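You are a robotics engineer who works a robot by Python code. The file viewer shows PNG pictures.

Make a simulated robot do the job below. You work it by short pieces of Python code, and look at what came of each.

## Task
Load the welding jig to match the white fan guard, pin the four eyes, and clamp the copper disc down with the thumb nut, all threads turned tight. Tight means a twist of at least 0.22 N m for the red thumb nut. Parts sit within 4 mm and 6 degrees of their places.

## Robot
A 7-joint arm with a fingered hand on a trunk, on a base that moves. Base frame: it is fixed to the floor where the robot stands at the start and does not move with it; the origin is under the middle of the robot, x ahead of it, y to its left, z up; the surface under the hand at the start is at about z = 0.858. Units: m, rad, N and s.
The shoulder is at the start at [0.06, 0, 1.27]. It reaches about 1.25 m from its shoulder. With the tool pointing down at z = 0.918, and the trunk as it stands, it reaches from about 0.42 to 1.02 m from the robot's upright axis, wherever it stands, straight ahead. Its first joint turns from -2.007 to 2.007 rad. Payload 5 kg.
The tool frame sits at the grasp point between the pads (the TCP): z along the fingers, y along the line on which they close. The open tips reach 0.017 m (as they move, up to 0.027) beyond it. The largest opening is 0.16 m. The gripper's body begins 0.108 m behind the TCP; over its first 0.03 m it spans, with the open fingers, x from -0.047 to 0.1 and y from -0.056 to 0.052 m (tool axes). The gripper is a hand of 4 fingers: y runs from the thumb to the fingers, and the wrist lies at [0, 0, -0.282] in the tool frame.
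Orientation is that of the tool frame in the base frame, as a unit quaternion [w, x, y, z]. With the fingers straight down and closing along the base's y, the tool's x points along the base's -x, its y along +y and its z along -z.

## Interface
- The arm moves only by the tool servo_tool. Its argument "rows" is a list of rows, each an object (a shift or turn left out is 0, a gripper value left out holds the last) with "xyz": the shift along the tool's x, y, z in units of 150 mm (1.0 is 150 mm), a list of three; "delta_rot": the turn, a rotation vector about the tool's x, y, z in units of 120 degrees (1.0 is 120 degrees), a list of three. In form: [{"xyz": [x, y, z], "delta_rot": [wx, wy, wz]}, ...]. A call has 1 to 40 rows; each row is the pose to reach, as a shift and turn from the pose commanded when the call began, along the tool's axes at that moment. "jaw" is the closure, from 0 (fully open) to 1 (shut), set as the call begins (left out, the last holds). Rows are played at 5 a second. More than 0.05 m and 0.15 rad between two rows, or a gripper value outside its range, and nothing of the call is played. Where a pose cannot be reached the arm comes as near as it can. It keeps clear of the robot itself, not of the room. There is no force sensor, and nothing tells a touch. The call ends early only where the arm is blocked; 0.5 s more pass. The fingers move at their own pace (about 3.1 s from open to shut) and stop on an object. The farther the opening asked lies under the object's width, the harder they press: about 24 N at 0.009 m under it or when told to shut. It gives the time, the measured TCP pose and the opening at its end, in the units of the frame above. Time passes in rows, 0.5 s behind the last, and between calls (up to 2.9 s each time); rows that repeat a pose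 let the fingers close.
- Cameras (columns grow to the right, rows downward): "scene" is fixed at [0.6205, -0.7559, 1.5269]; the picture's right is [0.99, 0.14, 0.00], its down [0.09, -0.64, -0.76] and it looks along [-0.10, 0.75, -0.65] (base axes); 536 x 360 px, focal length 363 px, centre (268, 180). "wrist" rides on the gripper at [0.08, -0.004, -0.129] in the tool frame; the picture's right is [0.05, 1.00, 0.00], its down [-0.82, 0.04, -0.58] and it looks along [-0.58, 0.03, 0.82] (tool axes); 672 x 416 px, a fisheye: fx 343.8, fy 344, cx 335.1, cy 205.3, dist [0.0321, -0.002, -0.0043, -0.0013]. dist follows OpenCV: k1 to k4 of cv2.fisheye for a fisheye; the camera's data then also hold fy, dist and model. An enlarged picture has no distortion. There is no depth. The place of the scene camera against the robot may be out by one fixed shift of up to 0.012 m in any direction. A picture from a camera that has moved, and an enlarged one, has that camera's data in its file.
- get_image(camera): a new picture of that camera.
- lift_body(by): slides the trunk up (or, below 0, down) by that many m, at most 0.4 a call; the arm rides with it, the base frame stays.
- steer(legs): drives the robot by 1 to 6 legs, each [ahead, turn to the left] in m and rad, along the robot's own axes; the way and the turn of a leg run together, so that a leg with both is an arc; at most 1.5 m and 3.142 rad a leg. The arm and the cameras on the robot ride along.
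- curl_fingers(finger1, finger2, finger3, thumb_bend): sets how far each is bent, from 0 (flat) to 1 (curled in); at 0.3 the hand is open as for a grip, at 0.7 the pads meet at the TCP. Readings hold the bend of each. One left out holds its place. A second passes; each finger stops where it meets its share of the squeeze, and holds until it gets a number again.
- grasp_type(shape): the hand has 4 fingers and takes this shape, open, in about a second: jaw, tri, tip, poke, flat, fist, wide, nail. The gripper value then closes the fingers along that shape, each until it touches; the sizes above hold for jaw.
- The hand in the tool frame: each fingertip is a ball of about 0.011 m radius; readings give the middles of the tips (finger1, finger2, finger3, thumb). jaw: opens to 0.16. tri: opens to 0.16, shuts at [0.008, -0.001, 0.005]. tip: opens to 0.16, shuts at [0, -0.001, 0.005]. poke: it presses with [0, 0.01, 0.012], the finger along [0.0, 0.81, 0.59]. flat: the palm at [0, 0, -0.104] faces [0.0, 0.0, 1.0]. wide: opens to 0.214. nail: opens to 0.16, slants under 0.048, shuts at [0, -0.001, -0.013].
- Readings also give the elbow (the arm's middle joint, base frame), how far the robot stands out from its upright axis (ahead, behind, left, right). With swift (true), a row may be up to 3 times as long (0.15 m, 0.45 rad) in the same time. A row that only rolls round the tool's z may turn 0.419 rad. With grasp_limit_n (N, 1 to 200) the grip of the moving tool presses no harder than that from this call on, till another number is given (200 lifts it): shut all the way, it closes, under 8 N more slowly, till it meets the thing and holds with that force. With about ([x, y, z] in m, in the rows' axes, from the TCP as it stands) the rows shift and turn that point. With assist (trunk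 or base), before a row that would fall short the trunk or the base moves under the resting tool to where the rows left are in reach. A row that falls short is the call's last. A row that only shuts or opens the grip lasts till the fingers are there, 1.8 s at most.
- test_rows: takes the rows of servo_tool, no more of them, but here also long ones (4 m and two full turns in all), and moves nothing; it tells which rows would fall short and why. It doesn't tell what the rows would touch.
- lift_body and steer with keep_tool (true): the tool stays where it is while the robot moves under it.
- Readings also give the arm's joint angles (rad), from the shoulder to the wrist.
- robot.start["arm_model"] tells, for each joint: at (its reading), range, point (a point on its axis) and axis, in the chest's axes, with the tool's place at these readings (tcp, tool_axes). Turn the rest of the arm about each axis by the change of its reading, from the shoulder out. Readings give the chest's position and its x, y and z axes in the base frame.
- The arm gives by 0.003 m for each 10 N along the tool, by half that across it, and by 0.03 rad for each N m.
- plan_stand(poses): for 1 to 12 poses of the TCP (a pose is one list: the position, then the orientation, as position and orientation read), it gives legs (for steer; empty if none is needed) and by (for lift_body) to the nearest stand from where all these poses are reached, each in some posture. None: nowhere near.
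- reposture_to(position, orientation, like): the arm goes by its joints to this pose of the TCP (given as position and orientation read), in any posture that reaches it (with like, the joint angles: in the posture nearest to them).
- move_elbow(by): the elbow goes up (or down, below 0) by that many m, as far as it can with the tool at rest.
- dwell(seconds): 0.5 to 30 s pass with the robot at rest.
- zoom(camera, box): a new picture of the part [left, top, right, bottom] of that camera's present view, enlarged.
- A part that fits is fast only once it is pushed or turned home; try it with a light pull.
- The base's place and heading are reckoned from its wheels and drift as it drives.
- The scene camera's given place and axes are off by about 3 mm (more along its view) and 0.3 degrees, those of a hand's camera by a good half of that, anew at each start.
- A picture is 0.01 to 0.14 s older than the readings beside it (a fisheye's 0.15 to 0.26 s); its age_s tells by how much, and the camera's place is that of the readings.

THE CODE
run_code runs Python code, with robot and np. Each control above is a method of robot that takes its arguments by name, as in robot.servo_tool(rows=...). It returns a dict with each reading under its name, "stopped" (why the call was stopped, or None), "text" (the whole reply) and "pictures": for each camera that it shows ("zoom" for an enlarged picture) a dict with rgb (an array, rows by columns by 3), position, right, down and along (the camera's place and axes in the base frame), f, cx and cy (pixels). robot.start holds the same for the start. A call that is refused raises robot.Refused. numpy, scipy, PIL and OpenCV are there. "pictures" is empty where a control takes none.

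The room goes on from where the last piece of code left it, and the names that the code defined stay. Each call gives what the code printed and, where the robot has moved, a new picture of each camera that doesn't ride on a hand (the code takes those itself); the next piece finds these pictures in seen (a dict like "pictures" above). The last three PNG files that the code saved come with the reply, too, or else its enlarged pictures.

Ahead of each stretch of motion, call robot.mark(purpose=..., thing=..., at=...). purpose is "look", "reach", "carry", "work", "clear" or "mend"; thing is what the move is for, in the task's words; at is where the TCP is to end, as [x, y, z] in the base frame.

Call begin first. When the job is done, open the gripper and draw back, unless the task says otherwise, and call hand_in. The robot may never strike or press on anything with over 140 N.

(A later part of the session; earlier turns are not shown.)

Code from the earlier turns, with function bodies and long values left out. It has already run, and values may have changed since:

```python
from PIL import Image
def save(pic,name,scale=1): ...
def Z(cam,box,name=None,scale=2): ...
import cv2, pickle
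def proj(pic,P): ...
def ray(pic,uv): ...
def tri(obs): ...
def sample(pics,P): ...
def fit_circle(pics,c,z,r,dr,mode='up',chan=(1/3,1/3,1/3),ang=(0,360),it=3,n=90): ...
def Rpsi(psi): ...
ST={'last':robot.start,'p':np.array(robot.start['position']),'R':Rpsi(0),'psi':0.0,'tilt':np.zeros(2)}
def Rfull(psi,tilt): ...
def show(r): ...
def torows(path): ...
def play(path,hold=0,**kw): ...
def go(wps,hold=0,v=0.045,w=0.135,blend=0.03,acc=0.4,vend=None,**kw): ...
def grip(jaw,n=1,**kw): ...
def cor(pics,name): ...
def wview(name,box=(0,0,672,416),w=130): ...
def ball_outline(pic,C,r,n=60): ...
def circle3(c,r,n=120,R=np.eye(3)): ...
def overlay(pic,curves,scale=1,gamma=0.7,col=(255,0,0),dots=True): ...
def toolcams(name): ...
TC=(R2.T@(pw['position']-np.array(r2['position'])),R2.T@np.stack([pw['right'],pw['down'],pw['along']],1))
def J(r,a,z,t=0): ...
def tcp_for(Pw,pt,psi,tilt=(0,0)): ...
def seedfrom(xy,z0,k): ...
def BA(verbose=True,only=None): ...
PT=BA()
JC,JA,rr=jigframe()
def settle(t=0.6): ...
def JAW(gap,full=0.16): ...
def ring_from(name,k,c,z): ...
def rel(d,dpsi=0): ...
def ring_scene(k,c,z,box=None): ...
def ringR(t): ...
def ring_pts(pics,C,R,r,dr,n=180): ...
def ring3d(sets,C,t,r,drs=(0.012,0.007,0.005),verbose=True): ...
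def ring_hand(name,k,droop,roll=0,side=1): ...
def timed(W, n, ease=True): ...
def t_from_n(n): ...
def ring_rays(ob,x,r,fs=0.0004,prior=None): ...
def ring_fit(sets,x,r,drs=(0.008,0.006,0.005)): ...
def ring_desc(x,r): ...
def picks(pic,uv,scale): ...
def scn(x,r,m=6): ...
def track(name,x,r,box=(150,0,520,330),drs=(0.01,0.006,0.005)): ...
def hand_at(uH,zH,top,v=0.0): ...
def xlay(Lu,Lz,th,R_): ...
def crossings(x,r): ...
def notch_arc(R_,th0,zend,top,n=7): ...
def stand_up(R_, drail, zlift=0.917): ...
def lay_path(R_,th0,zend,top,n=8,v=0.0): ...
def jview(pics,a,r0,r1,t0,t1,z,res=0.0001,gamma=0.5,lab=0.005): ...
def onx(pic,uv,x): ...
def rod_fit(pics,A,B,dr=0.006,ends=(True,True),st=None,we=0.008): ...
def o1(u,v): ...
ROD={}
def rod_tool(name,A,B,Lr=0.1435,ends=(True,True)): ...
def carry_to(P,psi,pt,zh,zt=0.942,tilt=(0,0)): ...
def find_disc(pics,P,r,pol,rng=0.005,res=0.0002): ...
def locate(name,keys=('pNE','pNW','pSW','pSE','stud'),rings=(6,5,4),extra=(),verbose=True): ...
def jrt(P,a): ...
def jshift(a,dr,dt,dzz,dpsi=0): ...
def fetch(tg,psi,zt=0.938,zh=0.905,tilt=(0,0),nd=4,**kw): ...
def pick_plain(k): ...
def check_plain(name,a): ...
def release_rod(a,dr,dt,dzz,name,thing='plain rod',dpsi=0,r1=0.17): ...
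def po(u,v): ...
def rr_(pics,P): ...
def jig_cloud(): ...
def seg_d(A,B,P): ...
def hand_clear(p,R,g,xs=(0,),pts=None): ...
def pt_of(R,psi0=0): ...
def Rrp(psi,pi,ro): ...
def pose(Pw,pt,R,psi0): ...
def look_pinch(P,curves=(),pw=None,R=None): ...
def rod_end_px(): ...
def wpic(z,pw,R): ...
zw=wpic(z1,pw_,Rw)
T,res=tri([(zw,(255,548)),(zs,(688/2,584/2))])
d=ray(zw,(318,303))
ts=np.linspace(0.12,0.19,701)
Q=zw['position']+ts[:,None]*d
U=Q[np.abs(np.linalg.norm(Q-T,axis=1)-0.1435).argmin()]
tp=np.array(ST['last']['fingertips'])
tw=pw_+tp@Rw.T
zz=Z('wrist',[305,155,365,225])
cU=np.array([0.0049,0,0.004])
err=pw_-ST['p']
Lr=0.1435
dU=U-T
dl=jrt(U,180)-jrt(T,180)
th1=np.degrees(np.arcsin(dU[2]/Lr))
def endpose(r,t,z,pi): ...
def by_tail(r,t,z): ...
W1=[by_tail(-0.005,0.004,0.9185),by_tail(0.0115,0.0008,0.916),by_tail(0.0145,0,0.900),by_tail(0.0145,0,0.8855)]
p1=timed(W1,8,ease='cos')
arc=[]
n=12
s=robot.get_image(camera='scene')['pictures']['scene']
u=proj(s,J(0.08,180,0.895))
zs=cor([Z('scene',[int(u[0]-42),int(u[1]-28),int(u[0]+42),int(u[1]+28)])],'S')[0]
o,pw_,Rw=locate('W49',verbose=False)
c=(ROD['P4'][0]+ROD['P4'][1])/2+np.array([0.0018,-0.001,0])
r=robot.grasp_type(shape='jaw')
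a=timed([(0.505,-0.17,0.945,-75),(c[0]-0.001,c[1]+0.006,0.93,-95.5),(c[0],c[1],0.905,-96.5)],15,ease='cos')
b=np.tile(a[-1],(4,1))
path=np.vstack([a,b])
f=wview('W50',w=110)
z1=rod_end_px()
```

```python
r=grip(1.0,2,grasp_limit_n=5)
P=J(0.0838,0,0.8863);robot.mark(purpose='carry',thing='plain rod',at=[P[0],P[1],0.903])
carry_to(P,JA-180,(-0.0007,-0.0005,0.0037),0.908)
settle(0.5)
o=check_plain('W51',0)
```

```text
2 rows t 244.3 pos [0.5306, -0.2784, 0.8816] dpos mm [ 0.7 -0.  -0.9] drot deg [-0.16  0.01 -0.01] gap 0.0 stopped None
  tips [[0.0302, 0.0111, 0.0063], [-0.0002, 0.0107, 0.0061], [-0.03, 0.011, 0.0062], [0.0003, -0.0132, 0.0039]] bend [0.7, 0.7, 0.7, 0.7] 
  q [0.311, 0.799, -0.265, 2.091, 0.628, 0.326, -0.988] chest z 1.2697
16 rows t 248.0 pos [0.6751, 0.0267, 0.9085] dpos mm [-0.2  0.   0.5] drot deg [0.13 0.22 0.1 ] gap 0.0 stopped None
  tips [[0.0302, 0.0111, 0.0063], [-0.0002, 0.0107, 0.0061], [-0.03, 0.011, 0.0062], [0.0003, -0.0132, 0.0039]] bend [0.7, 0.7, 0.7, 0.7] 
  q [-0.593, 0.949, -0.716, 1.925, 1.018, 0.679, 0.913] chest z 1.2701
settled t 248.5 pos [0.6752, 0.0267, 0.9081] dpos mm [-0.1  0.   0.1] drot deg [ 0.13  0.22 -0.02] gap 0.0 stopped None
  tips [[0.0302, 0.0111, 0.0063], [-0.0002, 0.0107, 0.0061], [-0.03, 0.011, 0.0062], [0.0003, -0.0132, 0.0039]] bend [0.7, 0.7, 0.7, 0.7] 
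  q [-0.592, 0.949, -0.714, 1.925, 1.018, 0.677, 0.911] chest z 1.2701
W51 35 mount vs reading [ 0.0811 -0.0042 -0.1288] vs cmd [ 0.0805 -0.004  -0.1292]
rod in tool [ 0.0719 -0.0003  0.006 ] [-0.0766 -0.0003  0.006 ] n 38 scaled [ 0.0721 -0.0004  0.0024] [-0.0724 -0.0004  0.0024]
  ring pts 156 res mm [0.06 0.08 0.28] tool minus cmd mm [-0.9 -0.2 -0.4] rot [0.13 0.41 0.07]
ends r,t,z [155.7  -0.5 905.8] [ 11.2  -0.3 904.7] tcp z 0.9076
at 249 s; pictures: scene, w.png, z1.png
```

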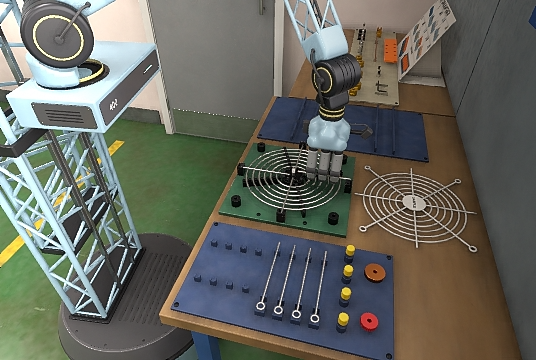

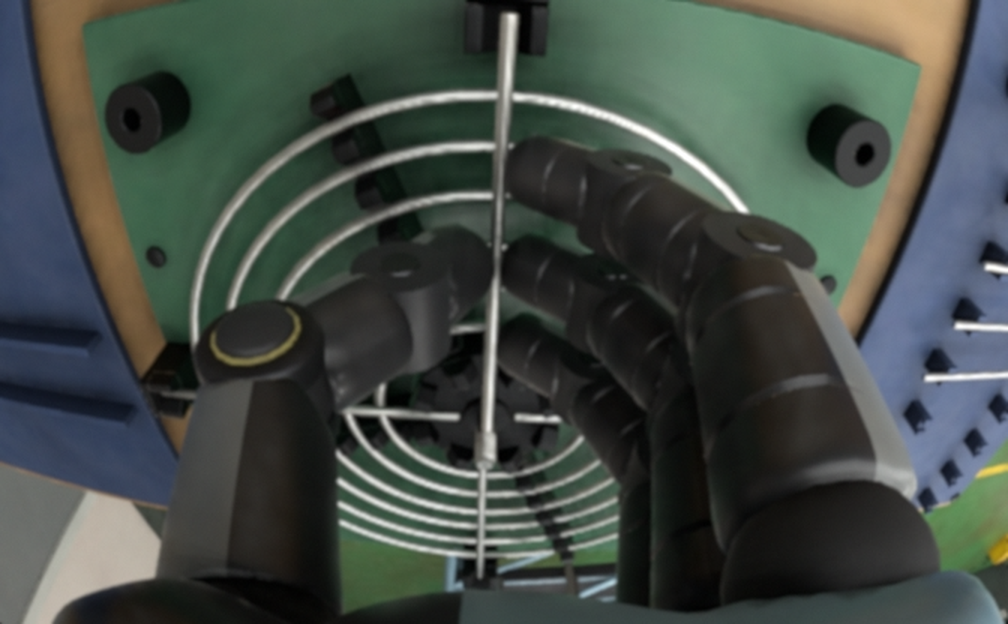

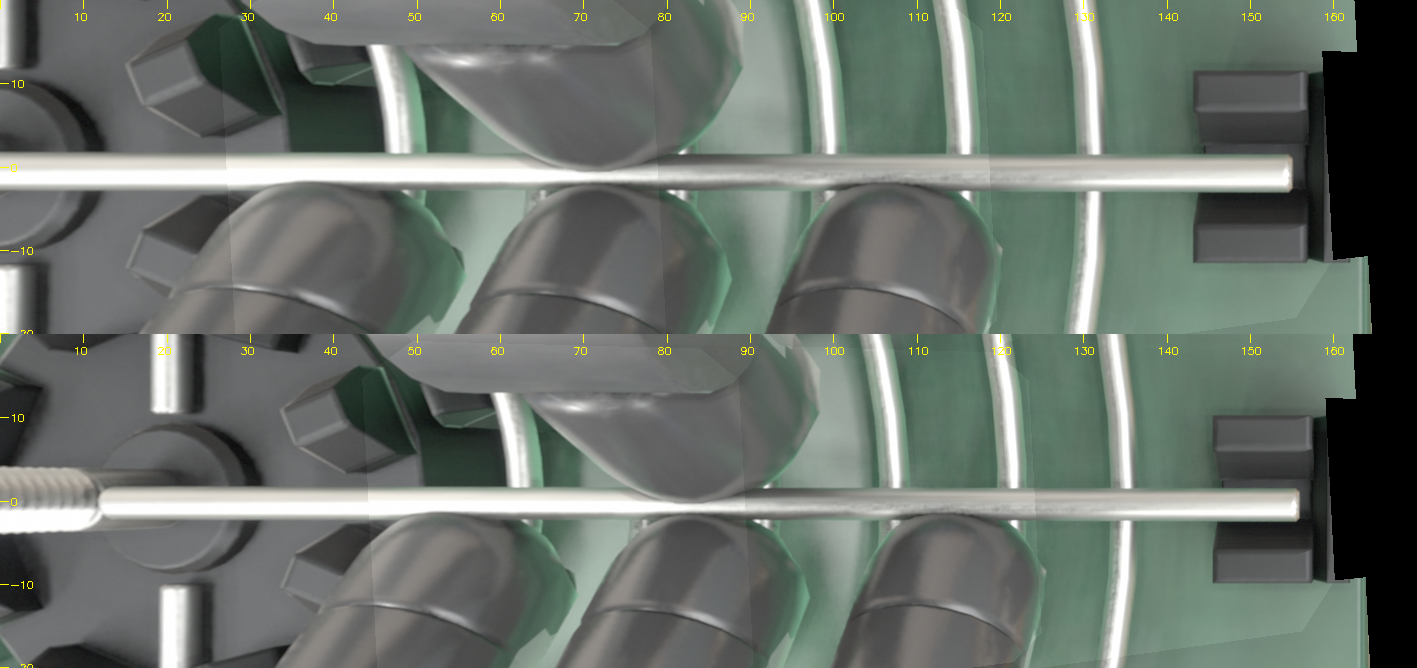

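```python
def release_rod(a,dr,dt,dzz,name,thing='plain rod',dpsi=0,r1=0.17,gap=0.0105):
    play(timed([jshift(a,dr,dt,dzz,dpsi)],3))
    robot.mark(purpose='clear',thing=thing,at=list(ST['p']))
    grip(JAW(gap),2)
    f=wview(name,w=110)
    o,pw_,Rw=locate(name,verbose=False)
    im=jview(o,a,0.0,r1,-0.02,0.02,0.8863,0.00014,0.6,0.01);Image.fromarray(im).save('z2.png');return o
o=release_rod(0,0.3,0.3,-5.0,'W52')
s=robot.get_image(camera='scene')['pictures']['scene'];u=proj(s,JC)
zs=cor([Z('scene',[int(u[0]-66),int(u[1]-44),int(u[0]+66),int(u[1]+44)])],'S')[0]
Image.fromarray(overlay(zs,[np.linspace(J(0.012,a,0.8863),J(0.1556,a,0.8863),10) for a in (0,90,180,270)],2)).save('z1.png')
```

```text
3 rows t 249.6 pos [0.6761, 0.0268, 0.9029] dpos mm [ 0.5 -0.1 -0.1] drot deg [ 0.13  0.22 -0.02] gap 0.0 stopped None
  tips [[0.0302, 0.0111, 0.0063], [-0.0002, 0.0107, 0.0061], [-0.03, 0.011, 0.0062], [0.0003, -0.0132, 0.0039]] bend [0.7, 0.7, 0.7, 0.7] 
  q [-0.586, 0.956, -0.705, 1.922, 1.023, 0.672, 0.908] chest z 1.2702
2 rows t 251.0 pos [0.676, 0.0269, 0.9026] dpos mm [ 0.4 -0.  -0.4] drot deg [ 0.13  0.22 -0.02] gap 0.0123 stopped None
  tips [[0.0303, 0.017, 0.0073], [0.0, 0.015, 0.0061], [-0.0301, 0.0163, 0.0075], [-0.0001, -0.02, 0.0044]] bend [0.67, 0.68, 0.67, 0.66] 
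  q [-0.586, 0.956, -0.705, 1.923, 1.023, 0.67, 0.906] chest z 1.2701
W52 35 mount vs reading [ 0.0785 -0.0043 -0.1287] vs cmd [ 0.0783 -0.004  -0.1286]
  ring pts 141 res mm [0.01 0.08 0.24] tool minus cmd mm [-0.9 -0.1 -0.8] rot [0.13 0.42 0.01]
at 251 s; pictures: scene, z2.png, z1.png
```

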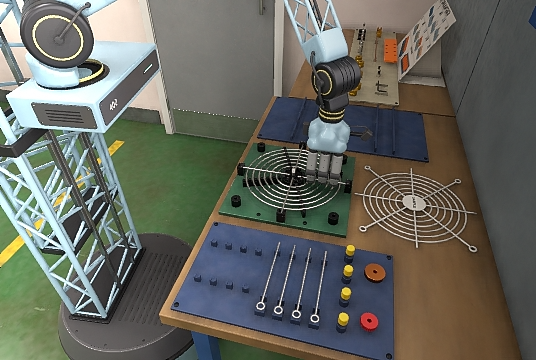

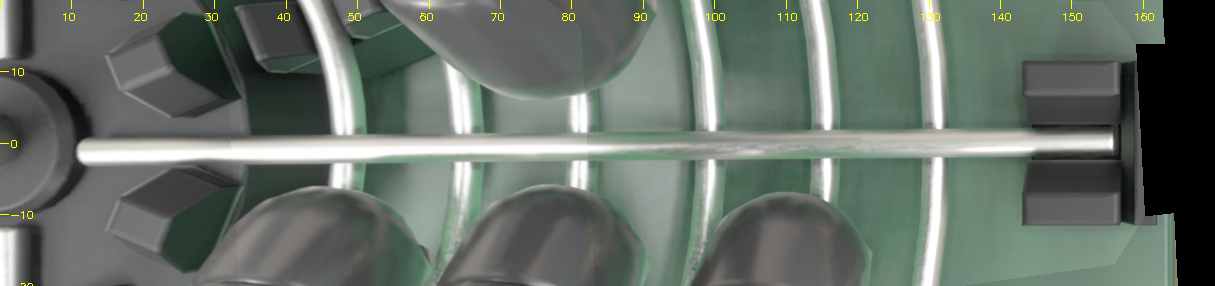

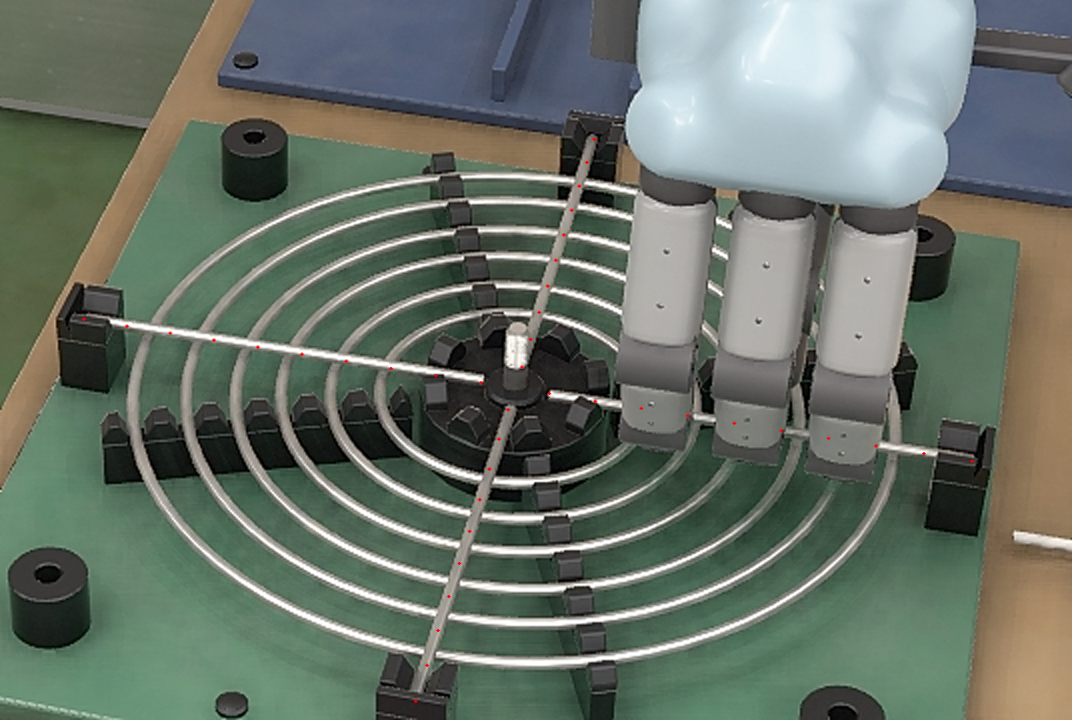

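```python
SG=0.095
def pick_eyed(k,name,zc=0.8833,tilt=(0,0)):
    A,B=ROD[k];e=(B-A)/np.linalg.norm(B-A);c=A+e*SG+np.array([0.0008,-0.001,0]);c[2]=zc
    if tilt[0]: c=tcp_for(c+Rpsi(-96.5)@[0,0,0.004],(0,0,0.004),-96.5,tilt)
    robot.mark(purpose='reach',thing='eyed rod',at=list(c))
    r=fetch(c,-96.5,tilt=tilt,jaw=JAW(0.010))
    e=r['position'][2]-c[2]+0.0005
    if abs(e)>0.0009: print('z off',e);play(timed([(*(ST['p']-[0,0,e]),ST['psi'],*ST['tilt'])],1))
    r=grip(1.0,2,grasp_limit_n=5)
    f=wview(name,w=110);save(f,'w.png',1.5);return r
r=pick_eyed('E1','W53')
def tmap(name,x0,x1,y0,y1,z,res=0.0001,g=0.6):
    xs=np.arange(x0,x1,res);ys=np.arange(y0,y1,res);X,Y=np.meshgrid(xs,ys)
    im=np.nan_to_num(sample(toolcams(name),np.stack([X,Y,np.full_like(X,z)],-1)));im=np.ascontiguousarray((255*(im/255)**g).astype(np.uint8))
    for x in np.arange(np.ceil(x0/0.005)*0.005,x1,0.005):
        u=int(round((x-x0)/res));cv2.line(im,(u,0),(u,8),(255,255,0),1);cv2.putText(im,'%d'%round(x*1e3),(u-10,20),0,0.35,(255,255,0),1)
    for y in np.arange(np.ceil(y0/0.005)*0.005,y1,0.005):
        v=int(round((y-y0)/res));cv2.line(im,(0,v),(8,v),(255,255,0),1);cv2.putText(im,'%d'%round(y*1e3),(10,v+4),0,0.35,(255,255,0),1)
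    return im
Image.fromarray(tmap('W53',-0.1,-0.03,-0.02,0.02,0.0042,0.00007)).save('z1.png')
```

```text
19 rows t 255.2 pos [0.5686, -0.2972, 0.8831] dpos mm [-0.5 -1.6 -0.2] drot deg [-0.09 -0.24  0.31] gap 0.0093 stopped None
  tips [[0.0297, 0.0156, 0.0067], [0.0, 0.015, 0.0061], [-0.0301, 0.0163, 0.0075], [-0.0002, -0.0182, 0.0052]] bend [0.67, 0.68, 0.67, 0.68] 
  q [0.26, 0.841, -0.326, 1.986, 0.63, 0.414, -0.955] chest z 1.2699
2 rows t 256.1 pos [0.569, -0.2972, 0.8832] dpos mm [-0.1 -1.6 -0.1] drot deg [-0.09 -0.24  0.31] gap 0.0002 stopped None
  tips [[0.0301, 0.0115, 0.0057], [0.0001, 0.0109, 0.0059], [-0.0303, 0.0109, 0.0066], [0.0008, -0.0116, 0.0039]] bend [0.7, 0.7, 0.7, 0.7] 
  q [0.26, 0.841, -0.326, 1.986, 0.63, 0.412, -0.955] chest z 1.2699
W53 35 mount vs reading [ 0.0818 -0.0044 -0.1291] vs cmd [ 0.0808 -0.0041 -0.1287]
at 256 s; pictures: scene, w.png, z1.png
```

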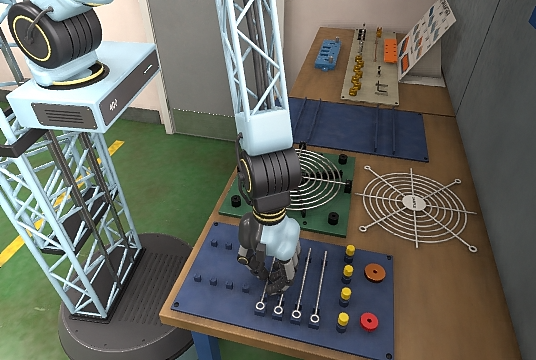

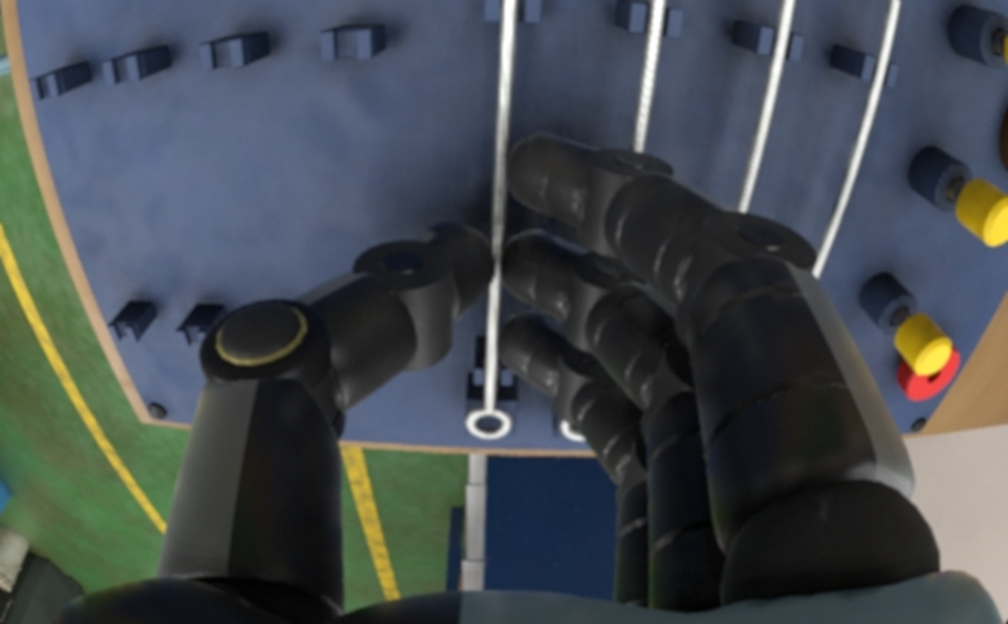

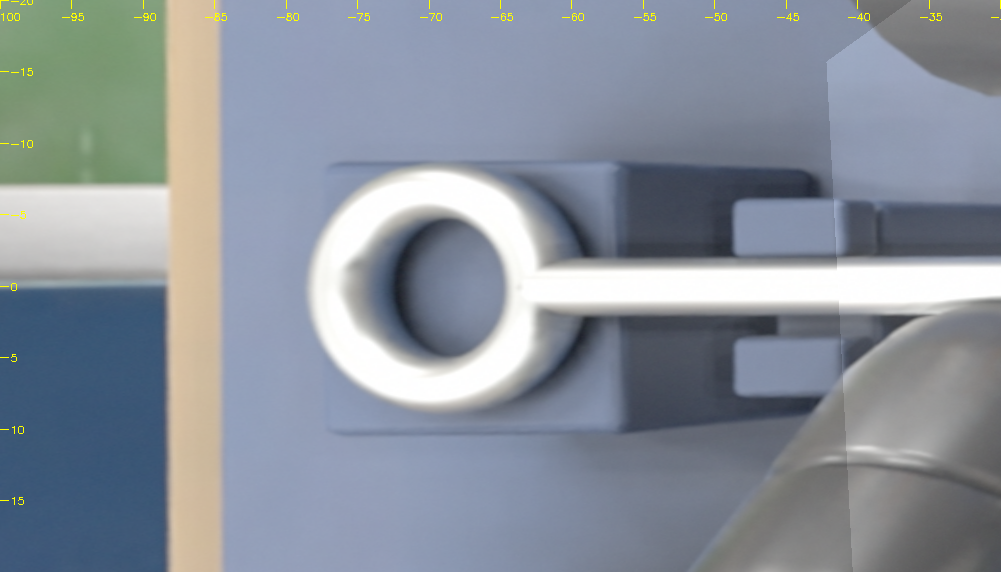

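```python
PA={'pNE':45,'pNW':135,'pSW':225,'pSE':315};PSI={'pNE':JA+45,'pSE':JA-45,'pSW':JA-135,'pNW':JA-225}
def eye_fit(pics,c,z):
    # centre of the eye: middle of its outer and inner outlines
    a=fit_circle(pics,c,z,0.009,0.003,'down');b=fit_circle(pics,c,z,0.0043,0.0025,'up');return a,b
def bright_eye(pics,c,z,m=0.014,res=0.0001,thr=None):
    xs=np.arange(-m,m,res);X,Y=np.meshgrid(xs,xs);I=np.nan_to_num(sample(pics,np.stack([c[0]+X,c[1]+Y,np.full_like(X,z)],-1))).mean(-1).astype(np.float32)
    k=np.arange(-0.0105,0.01051,res);Kx,Ky=np.meshgrid(k,k);rr=np.hypot(Kx,Ky);a=(abs(rr-0.0068)<0.0014)*1.;b=((rr<0.004)|((rr>0.0095)&(rr<0.0105)))*1.
    F=cv2.filter2D(I,-1,(a/a.sum()-b/b.sum()).astype(np.float32));F[np.hypot(X,Y)>m-0.006]=-999;j=np.unravel_index(F.argmax(),F.shape);return np.array([c[0]+X[j],c[1]+Y[j],z])
def check_eyed(name,k,pt):
    a=PA[k];f=wview(name,w=110);save(f,'w.png',1.5)
    o,pw_,Rw=locate(name,keys=[q for q in ('pNE','pNW','pSW','pSE') if q!=k]+['stud'],verbose=False)
    E=pw_+Rw@np.asarray(pt)
    s=robot.get_image(camera='scene')['pictures']['scene'];u=proj(s,E-[0,0,0.008])
    zs=cor([Z('scene',[int(u[0]-18),int(u[1]-12),int(u[0]+18),int(u[1]+12)])],'S')[0]
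    Ew=bright_eye(o,E,E[2]);Es=bright_eye([zs],E,E[2])
    T,res=tri([(o[0],proj(o[0],Ew)),(zs,proj(zs,Es))])
    A,B,n=rod_fit(o,pw_+Rw@[0.065,0,pt[2]],pw_+Rw@[-0.055,0,pt[2]],ends=(False,False))
    print('post',jrt(PT[k],a),'eye wrist',jrt(Ew,a),'scene',jrt(Es,a),'tri',jrt(T,a),np.round(res*1e3,2),'rod',jrt(A,a),jrt(B,a),n,'tcp z',round(pw_[2],4))
    im=np.vstack([jview(o,a,0.0,0.2,-0.016,0.016,z,0.00016,0.6,0.01) for z in (0.884,E[2])]);Image.fromarray(im).save('z1.png')
    Image.fromarray(overlay(zs,[circle3(Ew,0.0068,24),circle3(PT[k],0.0044,16),circle3(PT[k],0.0125,40)],2)).save('z2.png');return o,pw_,Rw
def carry_eyed(k,pt,name,zh=0.908,tilt=(0,0)):
    P=np.array([*PT[k][:2],0.8863]);tg=tcp_for(P,pt,PSI[k],tilt);robot.mark(purpose='carry',thing='eyed rod',at=[tg[0],tg[1],0.903])
    carry_to(P,PSI[k],pt,zh,tilt=tilt);settle(0.5);return check_eyed(name,k,pt)
print(np.round(bright_eye(toolcams('W53'),(-0.069,0),0.0048),4))
pt=(-0.0693,0.0001,0.0048)
o,pw_,Rw=carry_eyed('pNE',pt,'W54')
```

```text
[-0.0706  0.0001  0.0048]
22 rows t 260.9 pos [0.6781, 0.1051, 0.9067] dpos mm [-0.  -0.5 -1.3] drot deg [-0.04  0.11  0.38] gap 0.0004 stopped None
  tips [[0.0301, 0.0115, 0.0057], [0.0001, 0.0109, 0.0059], [-0.0303, 0.0109, 0.0066], [0.0001, -0.0119, 0.0037]] bend [0.7, 0.7, 0.7, 0.7] 
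  q [-0.105, 0.803, 0.082, 1.892, -0.134, 0.452, -1.953] chest z 1.2697
settled t 261.4 pos [0.6781, 0.1049, 0.9066] dpos mm [-0.  -0.7 -1.4] drot deg [-0.11 -0.04 -0.2 ] gap 0.0004 stopped None
  tips [[0.0301, 0.0115, 0.0057], [0.0001, 0.0109, 0.0059], [-0.0303, 0.0109, 0.0066], [0.0001, -0.0119, 0.0037]] bend [0.7, 0.7, 0.7, 0.7] 
  q [-0.101, 0.803, 0.086, 1.892, -0.138, 0.452, -1.96] chest z 1.2697
W54 35 mount vs reading [ 0.081  -0.0023 -0.1309] vs cmd [ 0.0815 -0.0033 -0.1294]
  ring pts 103 res mm [0.2] tool minus cmd mm [-2.   0.4 -2.3] rot [-0.24  0.28  0.34]
post [180.   0. 884.] eye wrist [179.8   0.4 900.5] scene [181.   -0.7 900.5] tri [181.8   0.4 899.2] [0.36 0.36] rod [ 44.3   1.6 901.2] [164.3   0.5 900.6] 14 tcp z 0.9057
at 261 s; pictures: scene, w.png, z1.png, z2.png
```

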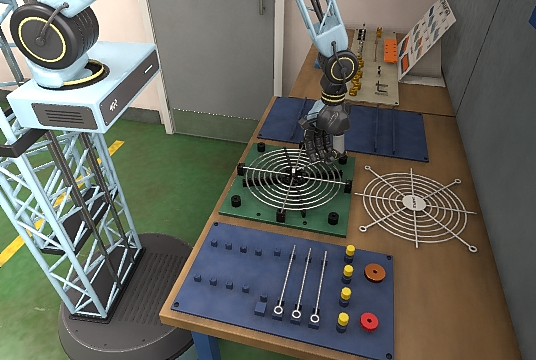

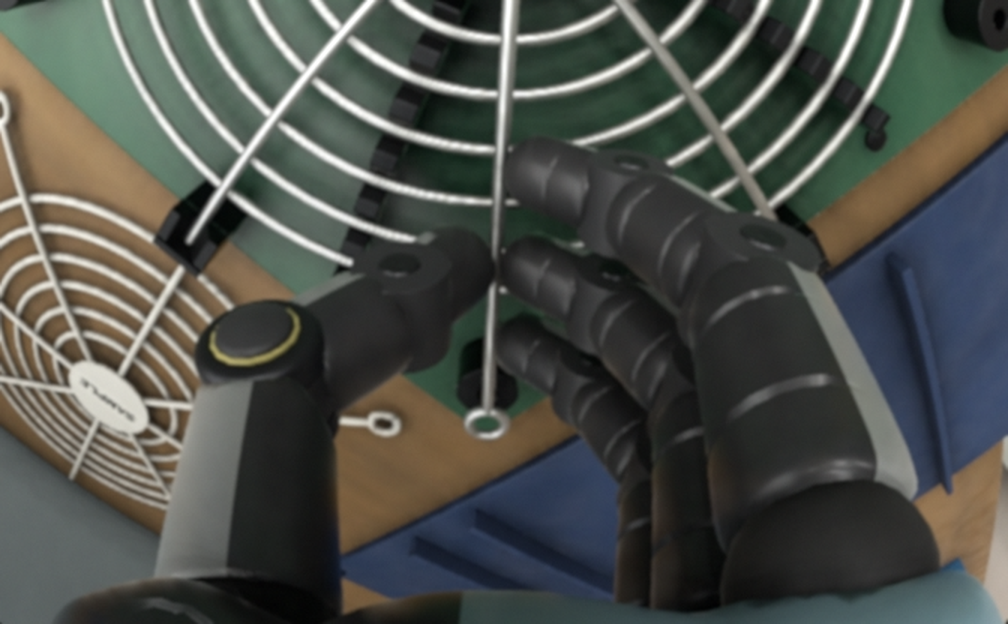

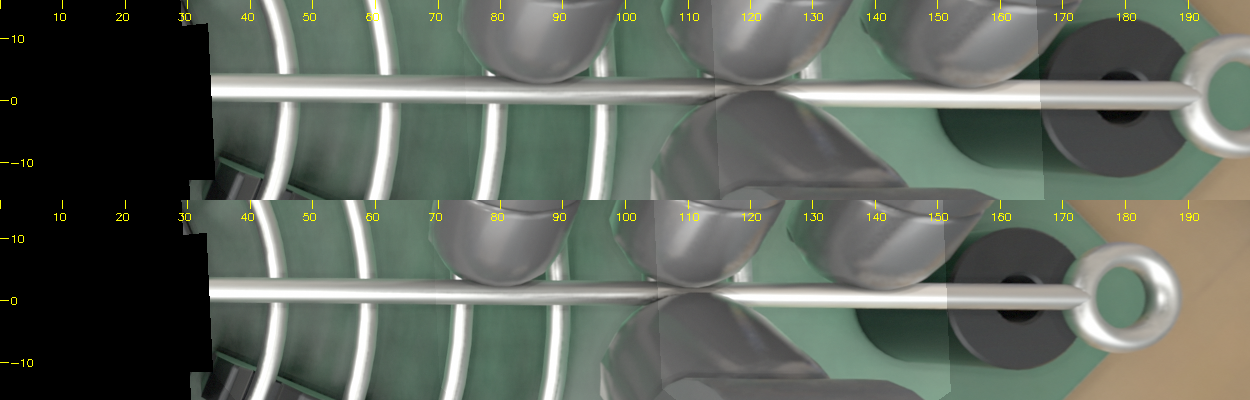

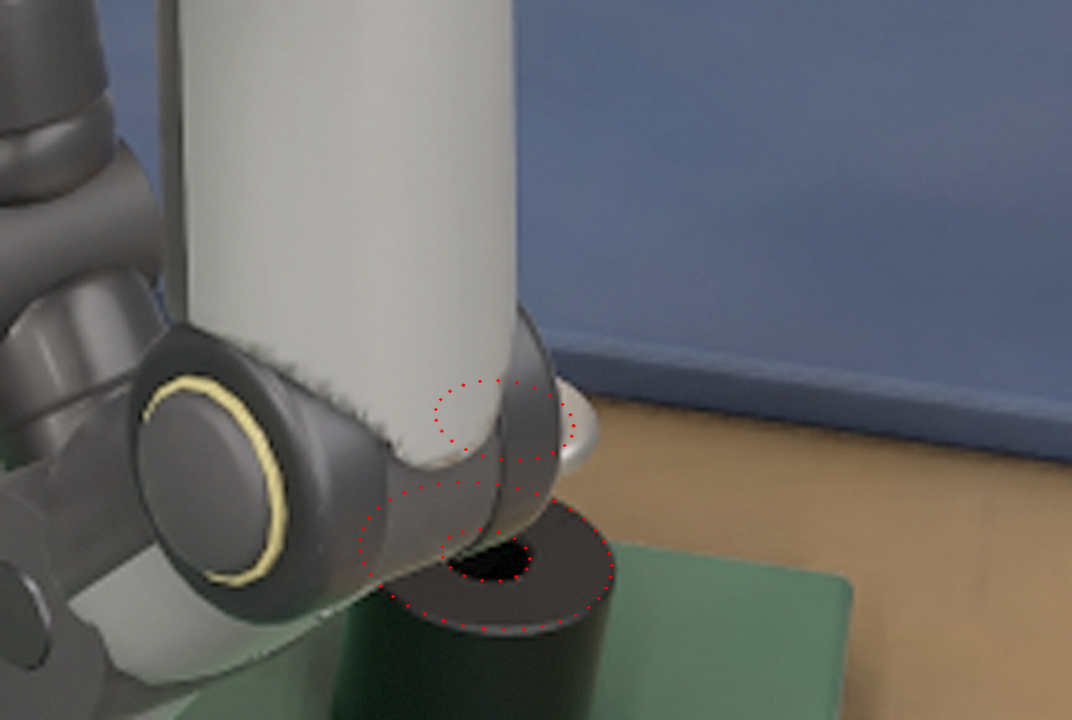

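```python
def release_eyed(k,dr,dt,dzz,dpsi,name,gap=0.010):
    a=PA[k];play(timed([jshift(a,dr,dt,dzz,dpsi)],3))
    robot.mark(purpose='clear',thing='eyed rod',at=list(ST['p']))
    grip(JAW(gap),2)
    f=wview(name,w=110)
    o,pw_,Rw=locate(name,keys=[q for q in ('pNE','pNW','pSW','pSE') if q!=k]+['stud'],verbose=False)
    im=jview(o,a,0.0,0.2,-0.018,0.018,0.8863,0.00016,0.6,0.01);Image.fromarray(im).save('z1.png')
    s=robot.get_image(camera='scene')['pictures']['scene'];ims=[]
    for P in (PT[k],J(0.015,a,0.886)):
        u=proj(s,P);zs=cor([Z('scene',[int(u[0]-15),int(u[1]-15),int(u[0]+15),int(u[1]+15)])],'S')[0]
        ims.append(overlay(zs,[circle3(np.r_[PT[k][:2],0.8863],0.0068,24),np.linspace(J(0.012,a,0.8863),J(0.17,a,0.8863),30)],600/zs['rgb'].shape[0]))
    Image.fromarray(np.hstack(ims)).save('z2.png');return o
o=release_eyed('pNE',0.3,-1.0,-3.1,0.5,'W55')
```

```text
3 rows t 262.3 pos [0.6773, 0.1045, 0.9037] dpos mm [-1.7 -0.5 -1.2] drot deg [-0.04  0.11 -0.1 ] gap 0.0004 stopped None
  tips [[0.0301, 0.0115, 0.0057], [0.0001, 0.0109, 0.0059], [-0.0303, 0.0109, 0.0066], [0.0001, -0.0119, 0.0037]] bend [0.7, 0.7, 0.7, 0.7] 
  q [-0.098, 0.808, 0.087, 1.89, -0.143, 0.45, -1.965] chest z 1.2697
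2 rows t 263.9 pos [0.6775, 0.1049, 0.9037] dpos mm [-1.5 -0.1 -1.2] drot deg [-0.15  0.07 -0.1 ] gap 0.0093 stopped None
  tips [[0.0295, 0.0153, 0.0064], [0.0002, 0.0158, 0.0066], [-0.0299, 0.0165, 0.0075], [-0.0007, -0.0179, 0.0049]] bend [0.68, 0.67, 0.67, 0.68] 
  q [-0.099, 0.81, 0.087, 1.89, -0.143, 0.45, -1.965] chest z 1.2697
W55 35 mount vs reading [ 0.0802 -0.0057 -0.1289] vs cmd [ 0.0813 -0.0053 -0.1278]
  ring pts 101 res mm [] tool minus cmd mm [-2.4 -0.3 -2.3] rot [-0.09  0.23 -0.11]
at 264 s; pictures: scene, z1.png, z2.png
```

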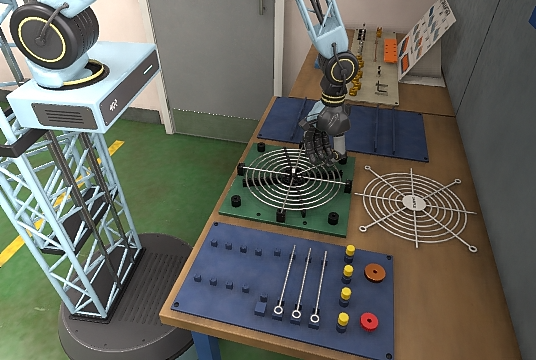

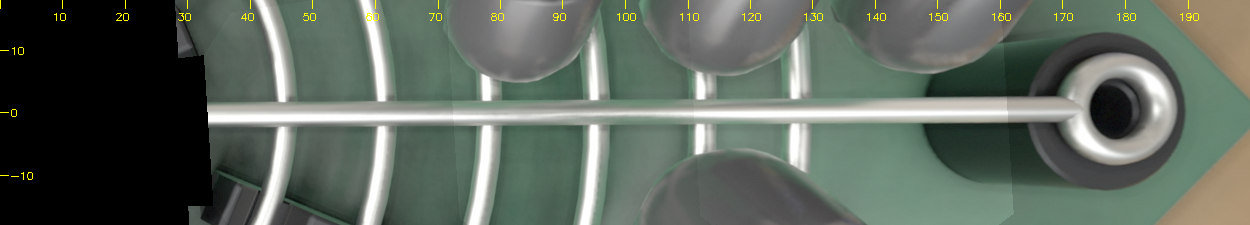

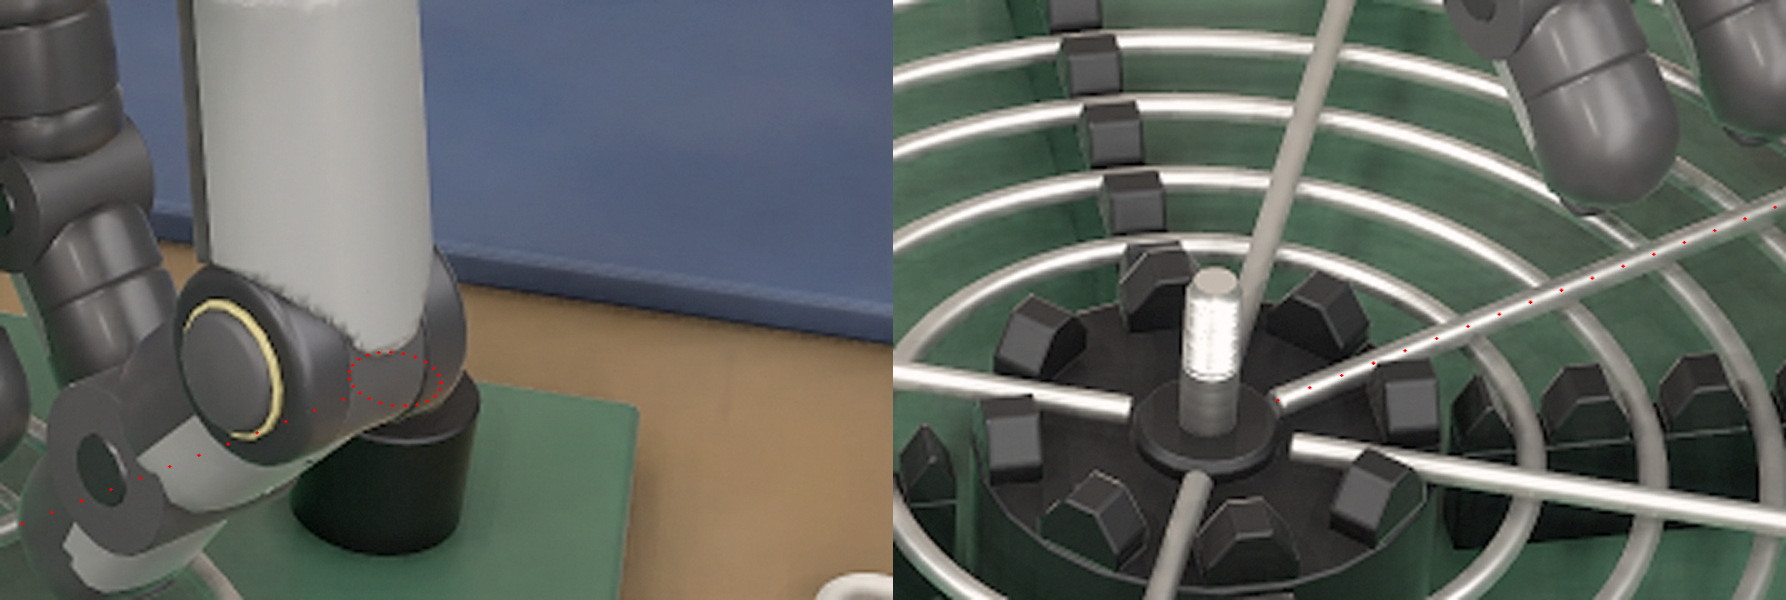

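```python
def eye_tool(name,z):
    e=bright_eye(toolcams(name),(-0.070,0),z);print('eye in tool',np.round(e,4));return e
r=pick_eyed('E2','W56',0.8830)
zt_=r['position'][2]-0.8832+0.0048;e=eye_tool('W56',zt_)
assert abs(e[0]+0.071)<0.005 and abs(e[1])<0.002
pt=(e[0]+0.0012,e[1],zt_)
o,pw_,Rw=carry_eyed('pSE',pt,'W57')
```

```text
25 rows t 269.3 pos [0.6045, -0.3008, 0.8822] dpos mm [-0.3 -1.1 -0.8] drot deg [ 0.17  0.15 -0.18] gap 0.0095 stopped None
  tips [[0.0295, 0.0153, 0.0064], [0.0002, 0.0158, 0.0066], [-0.0299, 0.0168, 0.0056], [-0.0007, -0.0179, 0.0049]] bend [0.68, 0.67, 0.68, 0.68] 
  q [0.232, 0.88, -0.346, 1.895, 0.613, 0.473, -0.908] chest z 1.2715
2 rows t 270.6 pos [0.6044, -0.3007, 0.8827] dpos mm [-0.4 -1.  -0.3] drot deg [ 0.17  0.15 -0.18] gap 0.0008 stopped None
  tips [[0.0308, 0.0106, 0.0061], [0.0007, 0.0113, 0.0064], [-0.0297, 0.0118, 0.0058], [0.0008, -0.0121, 0.0041]] bend [0.7, 0.7, 0.7, 0.7] 
  q [0.232, 0.878, -0.346, 1.897, 0.613, 0.473, -0.908] chest z 1.2715
W56 35 mount vs reading [ 0.0821 -0.0046 -0.1281] vs cmd [ 0.0807 -0.0048 -0.128 ]
eye in tool [-0.0723 -0.0003  0.0043]
11 rows t 273.4 pos [0.659, -0.0494, 0.9054] dpos mm [-0.3 -1.1 -2.6] drot deg [-0.26  0.25  0.14] gap 0.0008 stopped None
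  tips [[0.0308, 0.0106, 0.0061], [0.0007, 0.0113, 0.0064], [-0.0297, 0.0118, 0.0058], [0.0008, -0.0121, 0.0041]] bend [0.7, 0.7, 0.7, 0.7] 
  q [-0.091, 0.791, -0.216, 1.965, 0.393, 0.428, -1.089] chest z 1.2691
settled t 273.9 pos [0.6592, -0.0491, 0.9054] dpos mm [-0.1 -0.8 -2.6] drot deg [-0.26  0.25  0.14] gap 0.0008 stopped None
  tips [[0.0308, 0.0106, 0.0061], [0.0007, 0.0113, 0.0064], [-0.0297, 0.0118, 0.0058], [0.0008, -0.0121, 0.0041]] bend [0.7, 0.7, 0.7, 0.7] 
  q [-0.091, 0.791, -0.215, 1.965, 0.394, 0.426, -1.091] chest z 1.2691
W57 35 mount vs reading [ 0.0829 -0.0039 -0.1305] vs cmd [ 0.0818 -0.0048 -0.1282]
  ring pts 75 res mm [0.24] tool minus cmd mm [-2.2  1.1 -3.7] rot [-0.04  0.29  0.38]
post [180.  -0. 884.] eye wrist [179.1  -0.7 899.7] scene [178.2  -0.8 899.7] tri [178.5  -0.9 900. ] [0.19 0.19] rod [ 41.6  -1.1 900.3] [161.6  -0.6 899.7] 11 tcp z 0.9043
at 274 s; pictures: scene, w.png, z1.png, z2.png
```

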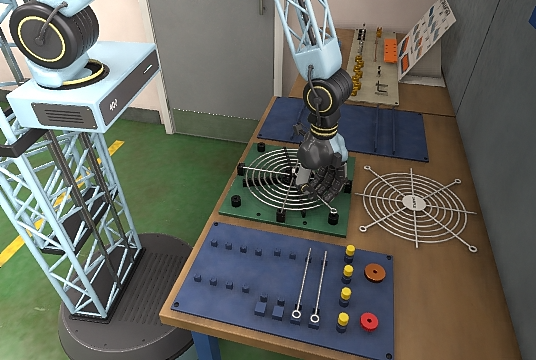

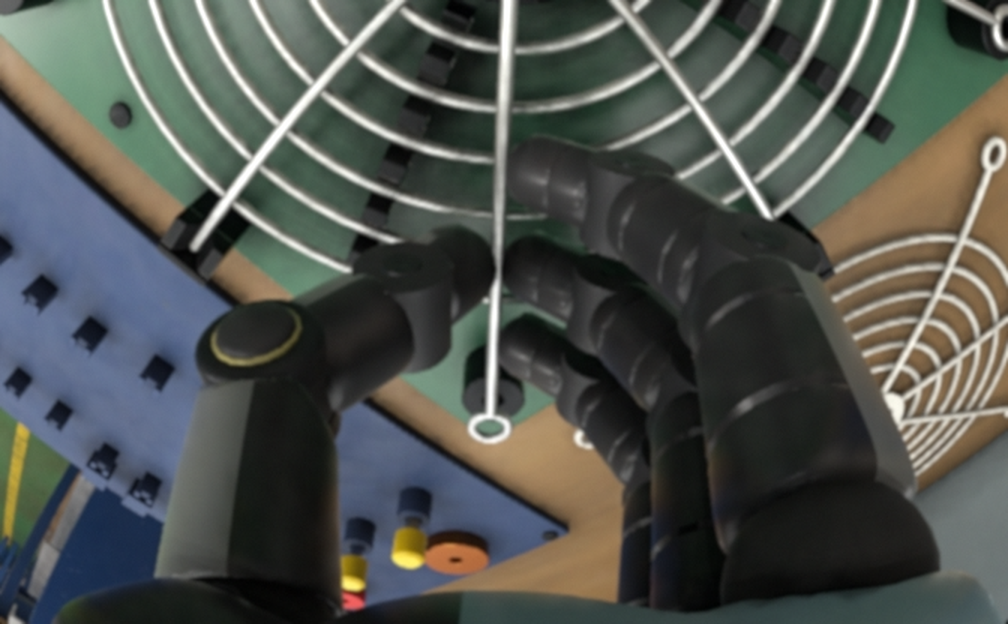

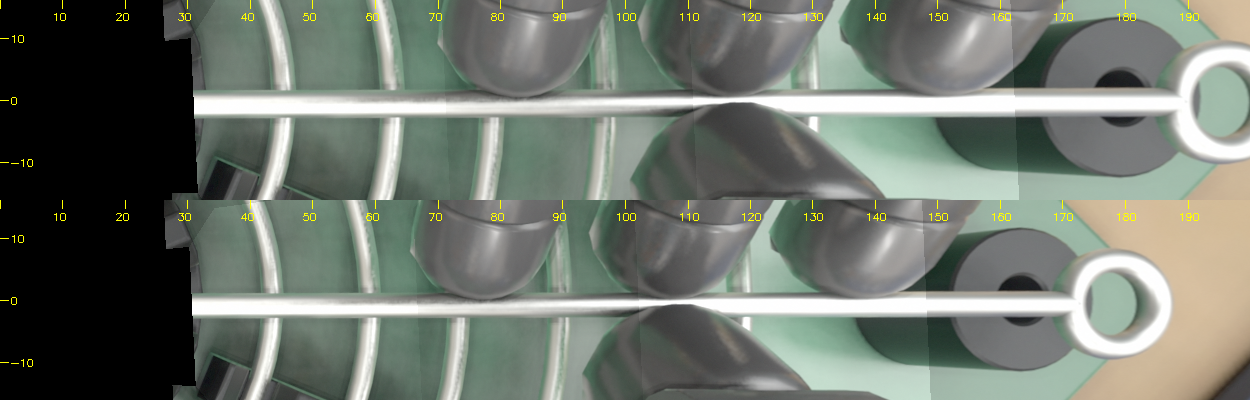

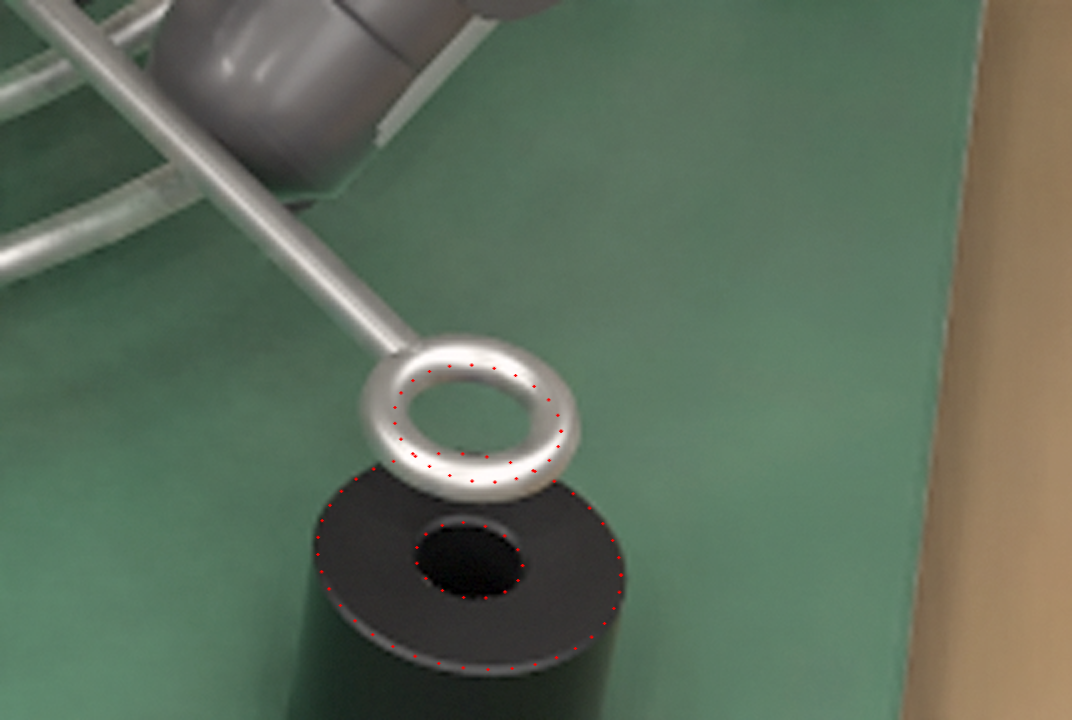

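```python
o=release_eyed('pSE',1.6,1.1,-1.7,-0.15,'W58')
```

```text
3 rows t 274.7 pos [0.6603, -0.048, 0.9058] dpos mm [-0.9  0.9 -0.5] drot deg [-0.15 -0.05  0.14] gap 0.0008 stopped None
  tips [[0.0308, 0.0106, 0.0061], [0.0007, 0.0113, 0.0064], [-0.0297, 0.0118, 0.0058], [0.0008, -0.0121, 0.0041]] bend [0.7, 0.7, 0.7, 0.7] 
  q [-0.099, 0.794, -0.223, 1.96, 0.389, 0.428, -1.082] chest z 1.2702
2 rows t 276.0 pos [0.6603, -0.0487, 0.9068] dpos mm [-0.9  0.2  0.5] drot deg [-0.2  -0.16  0.14] gap 0.0084 stopped None
  tips [[0.03, 0.0157, 0.0065], [-0.0007, 0.0154, 0.0069], [-0.0298, 0.0163, 0.0058], [-0.0001, -0.0182, 0.0053]] bend [0.68, 0.67, 0.67, 0.68] 
  q [-0.099, 0.794, -0.223, 1.96, 0.389, 0.426, -1.082] chest z 1.2702
W58 35 mount vs reading [ 0.081  -0.0045 -0.1291] vs cmd [ 0.0821 -0.0054 -0.1294]
  ring pts 80 res mm [0.41] tool minus cmd mm [-1.6  0.9 -2.4] rot [ 0.23 -0.03  0.28]
at 276 s; pictures: scene, z1.png, z2.png
```

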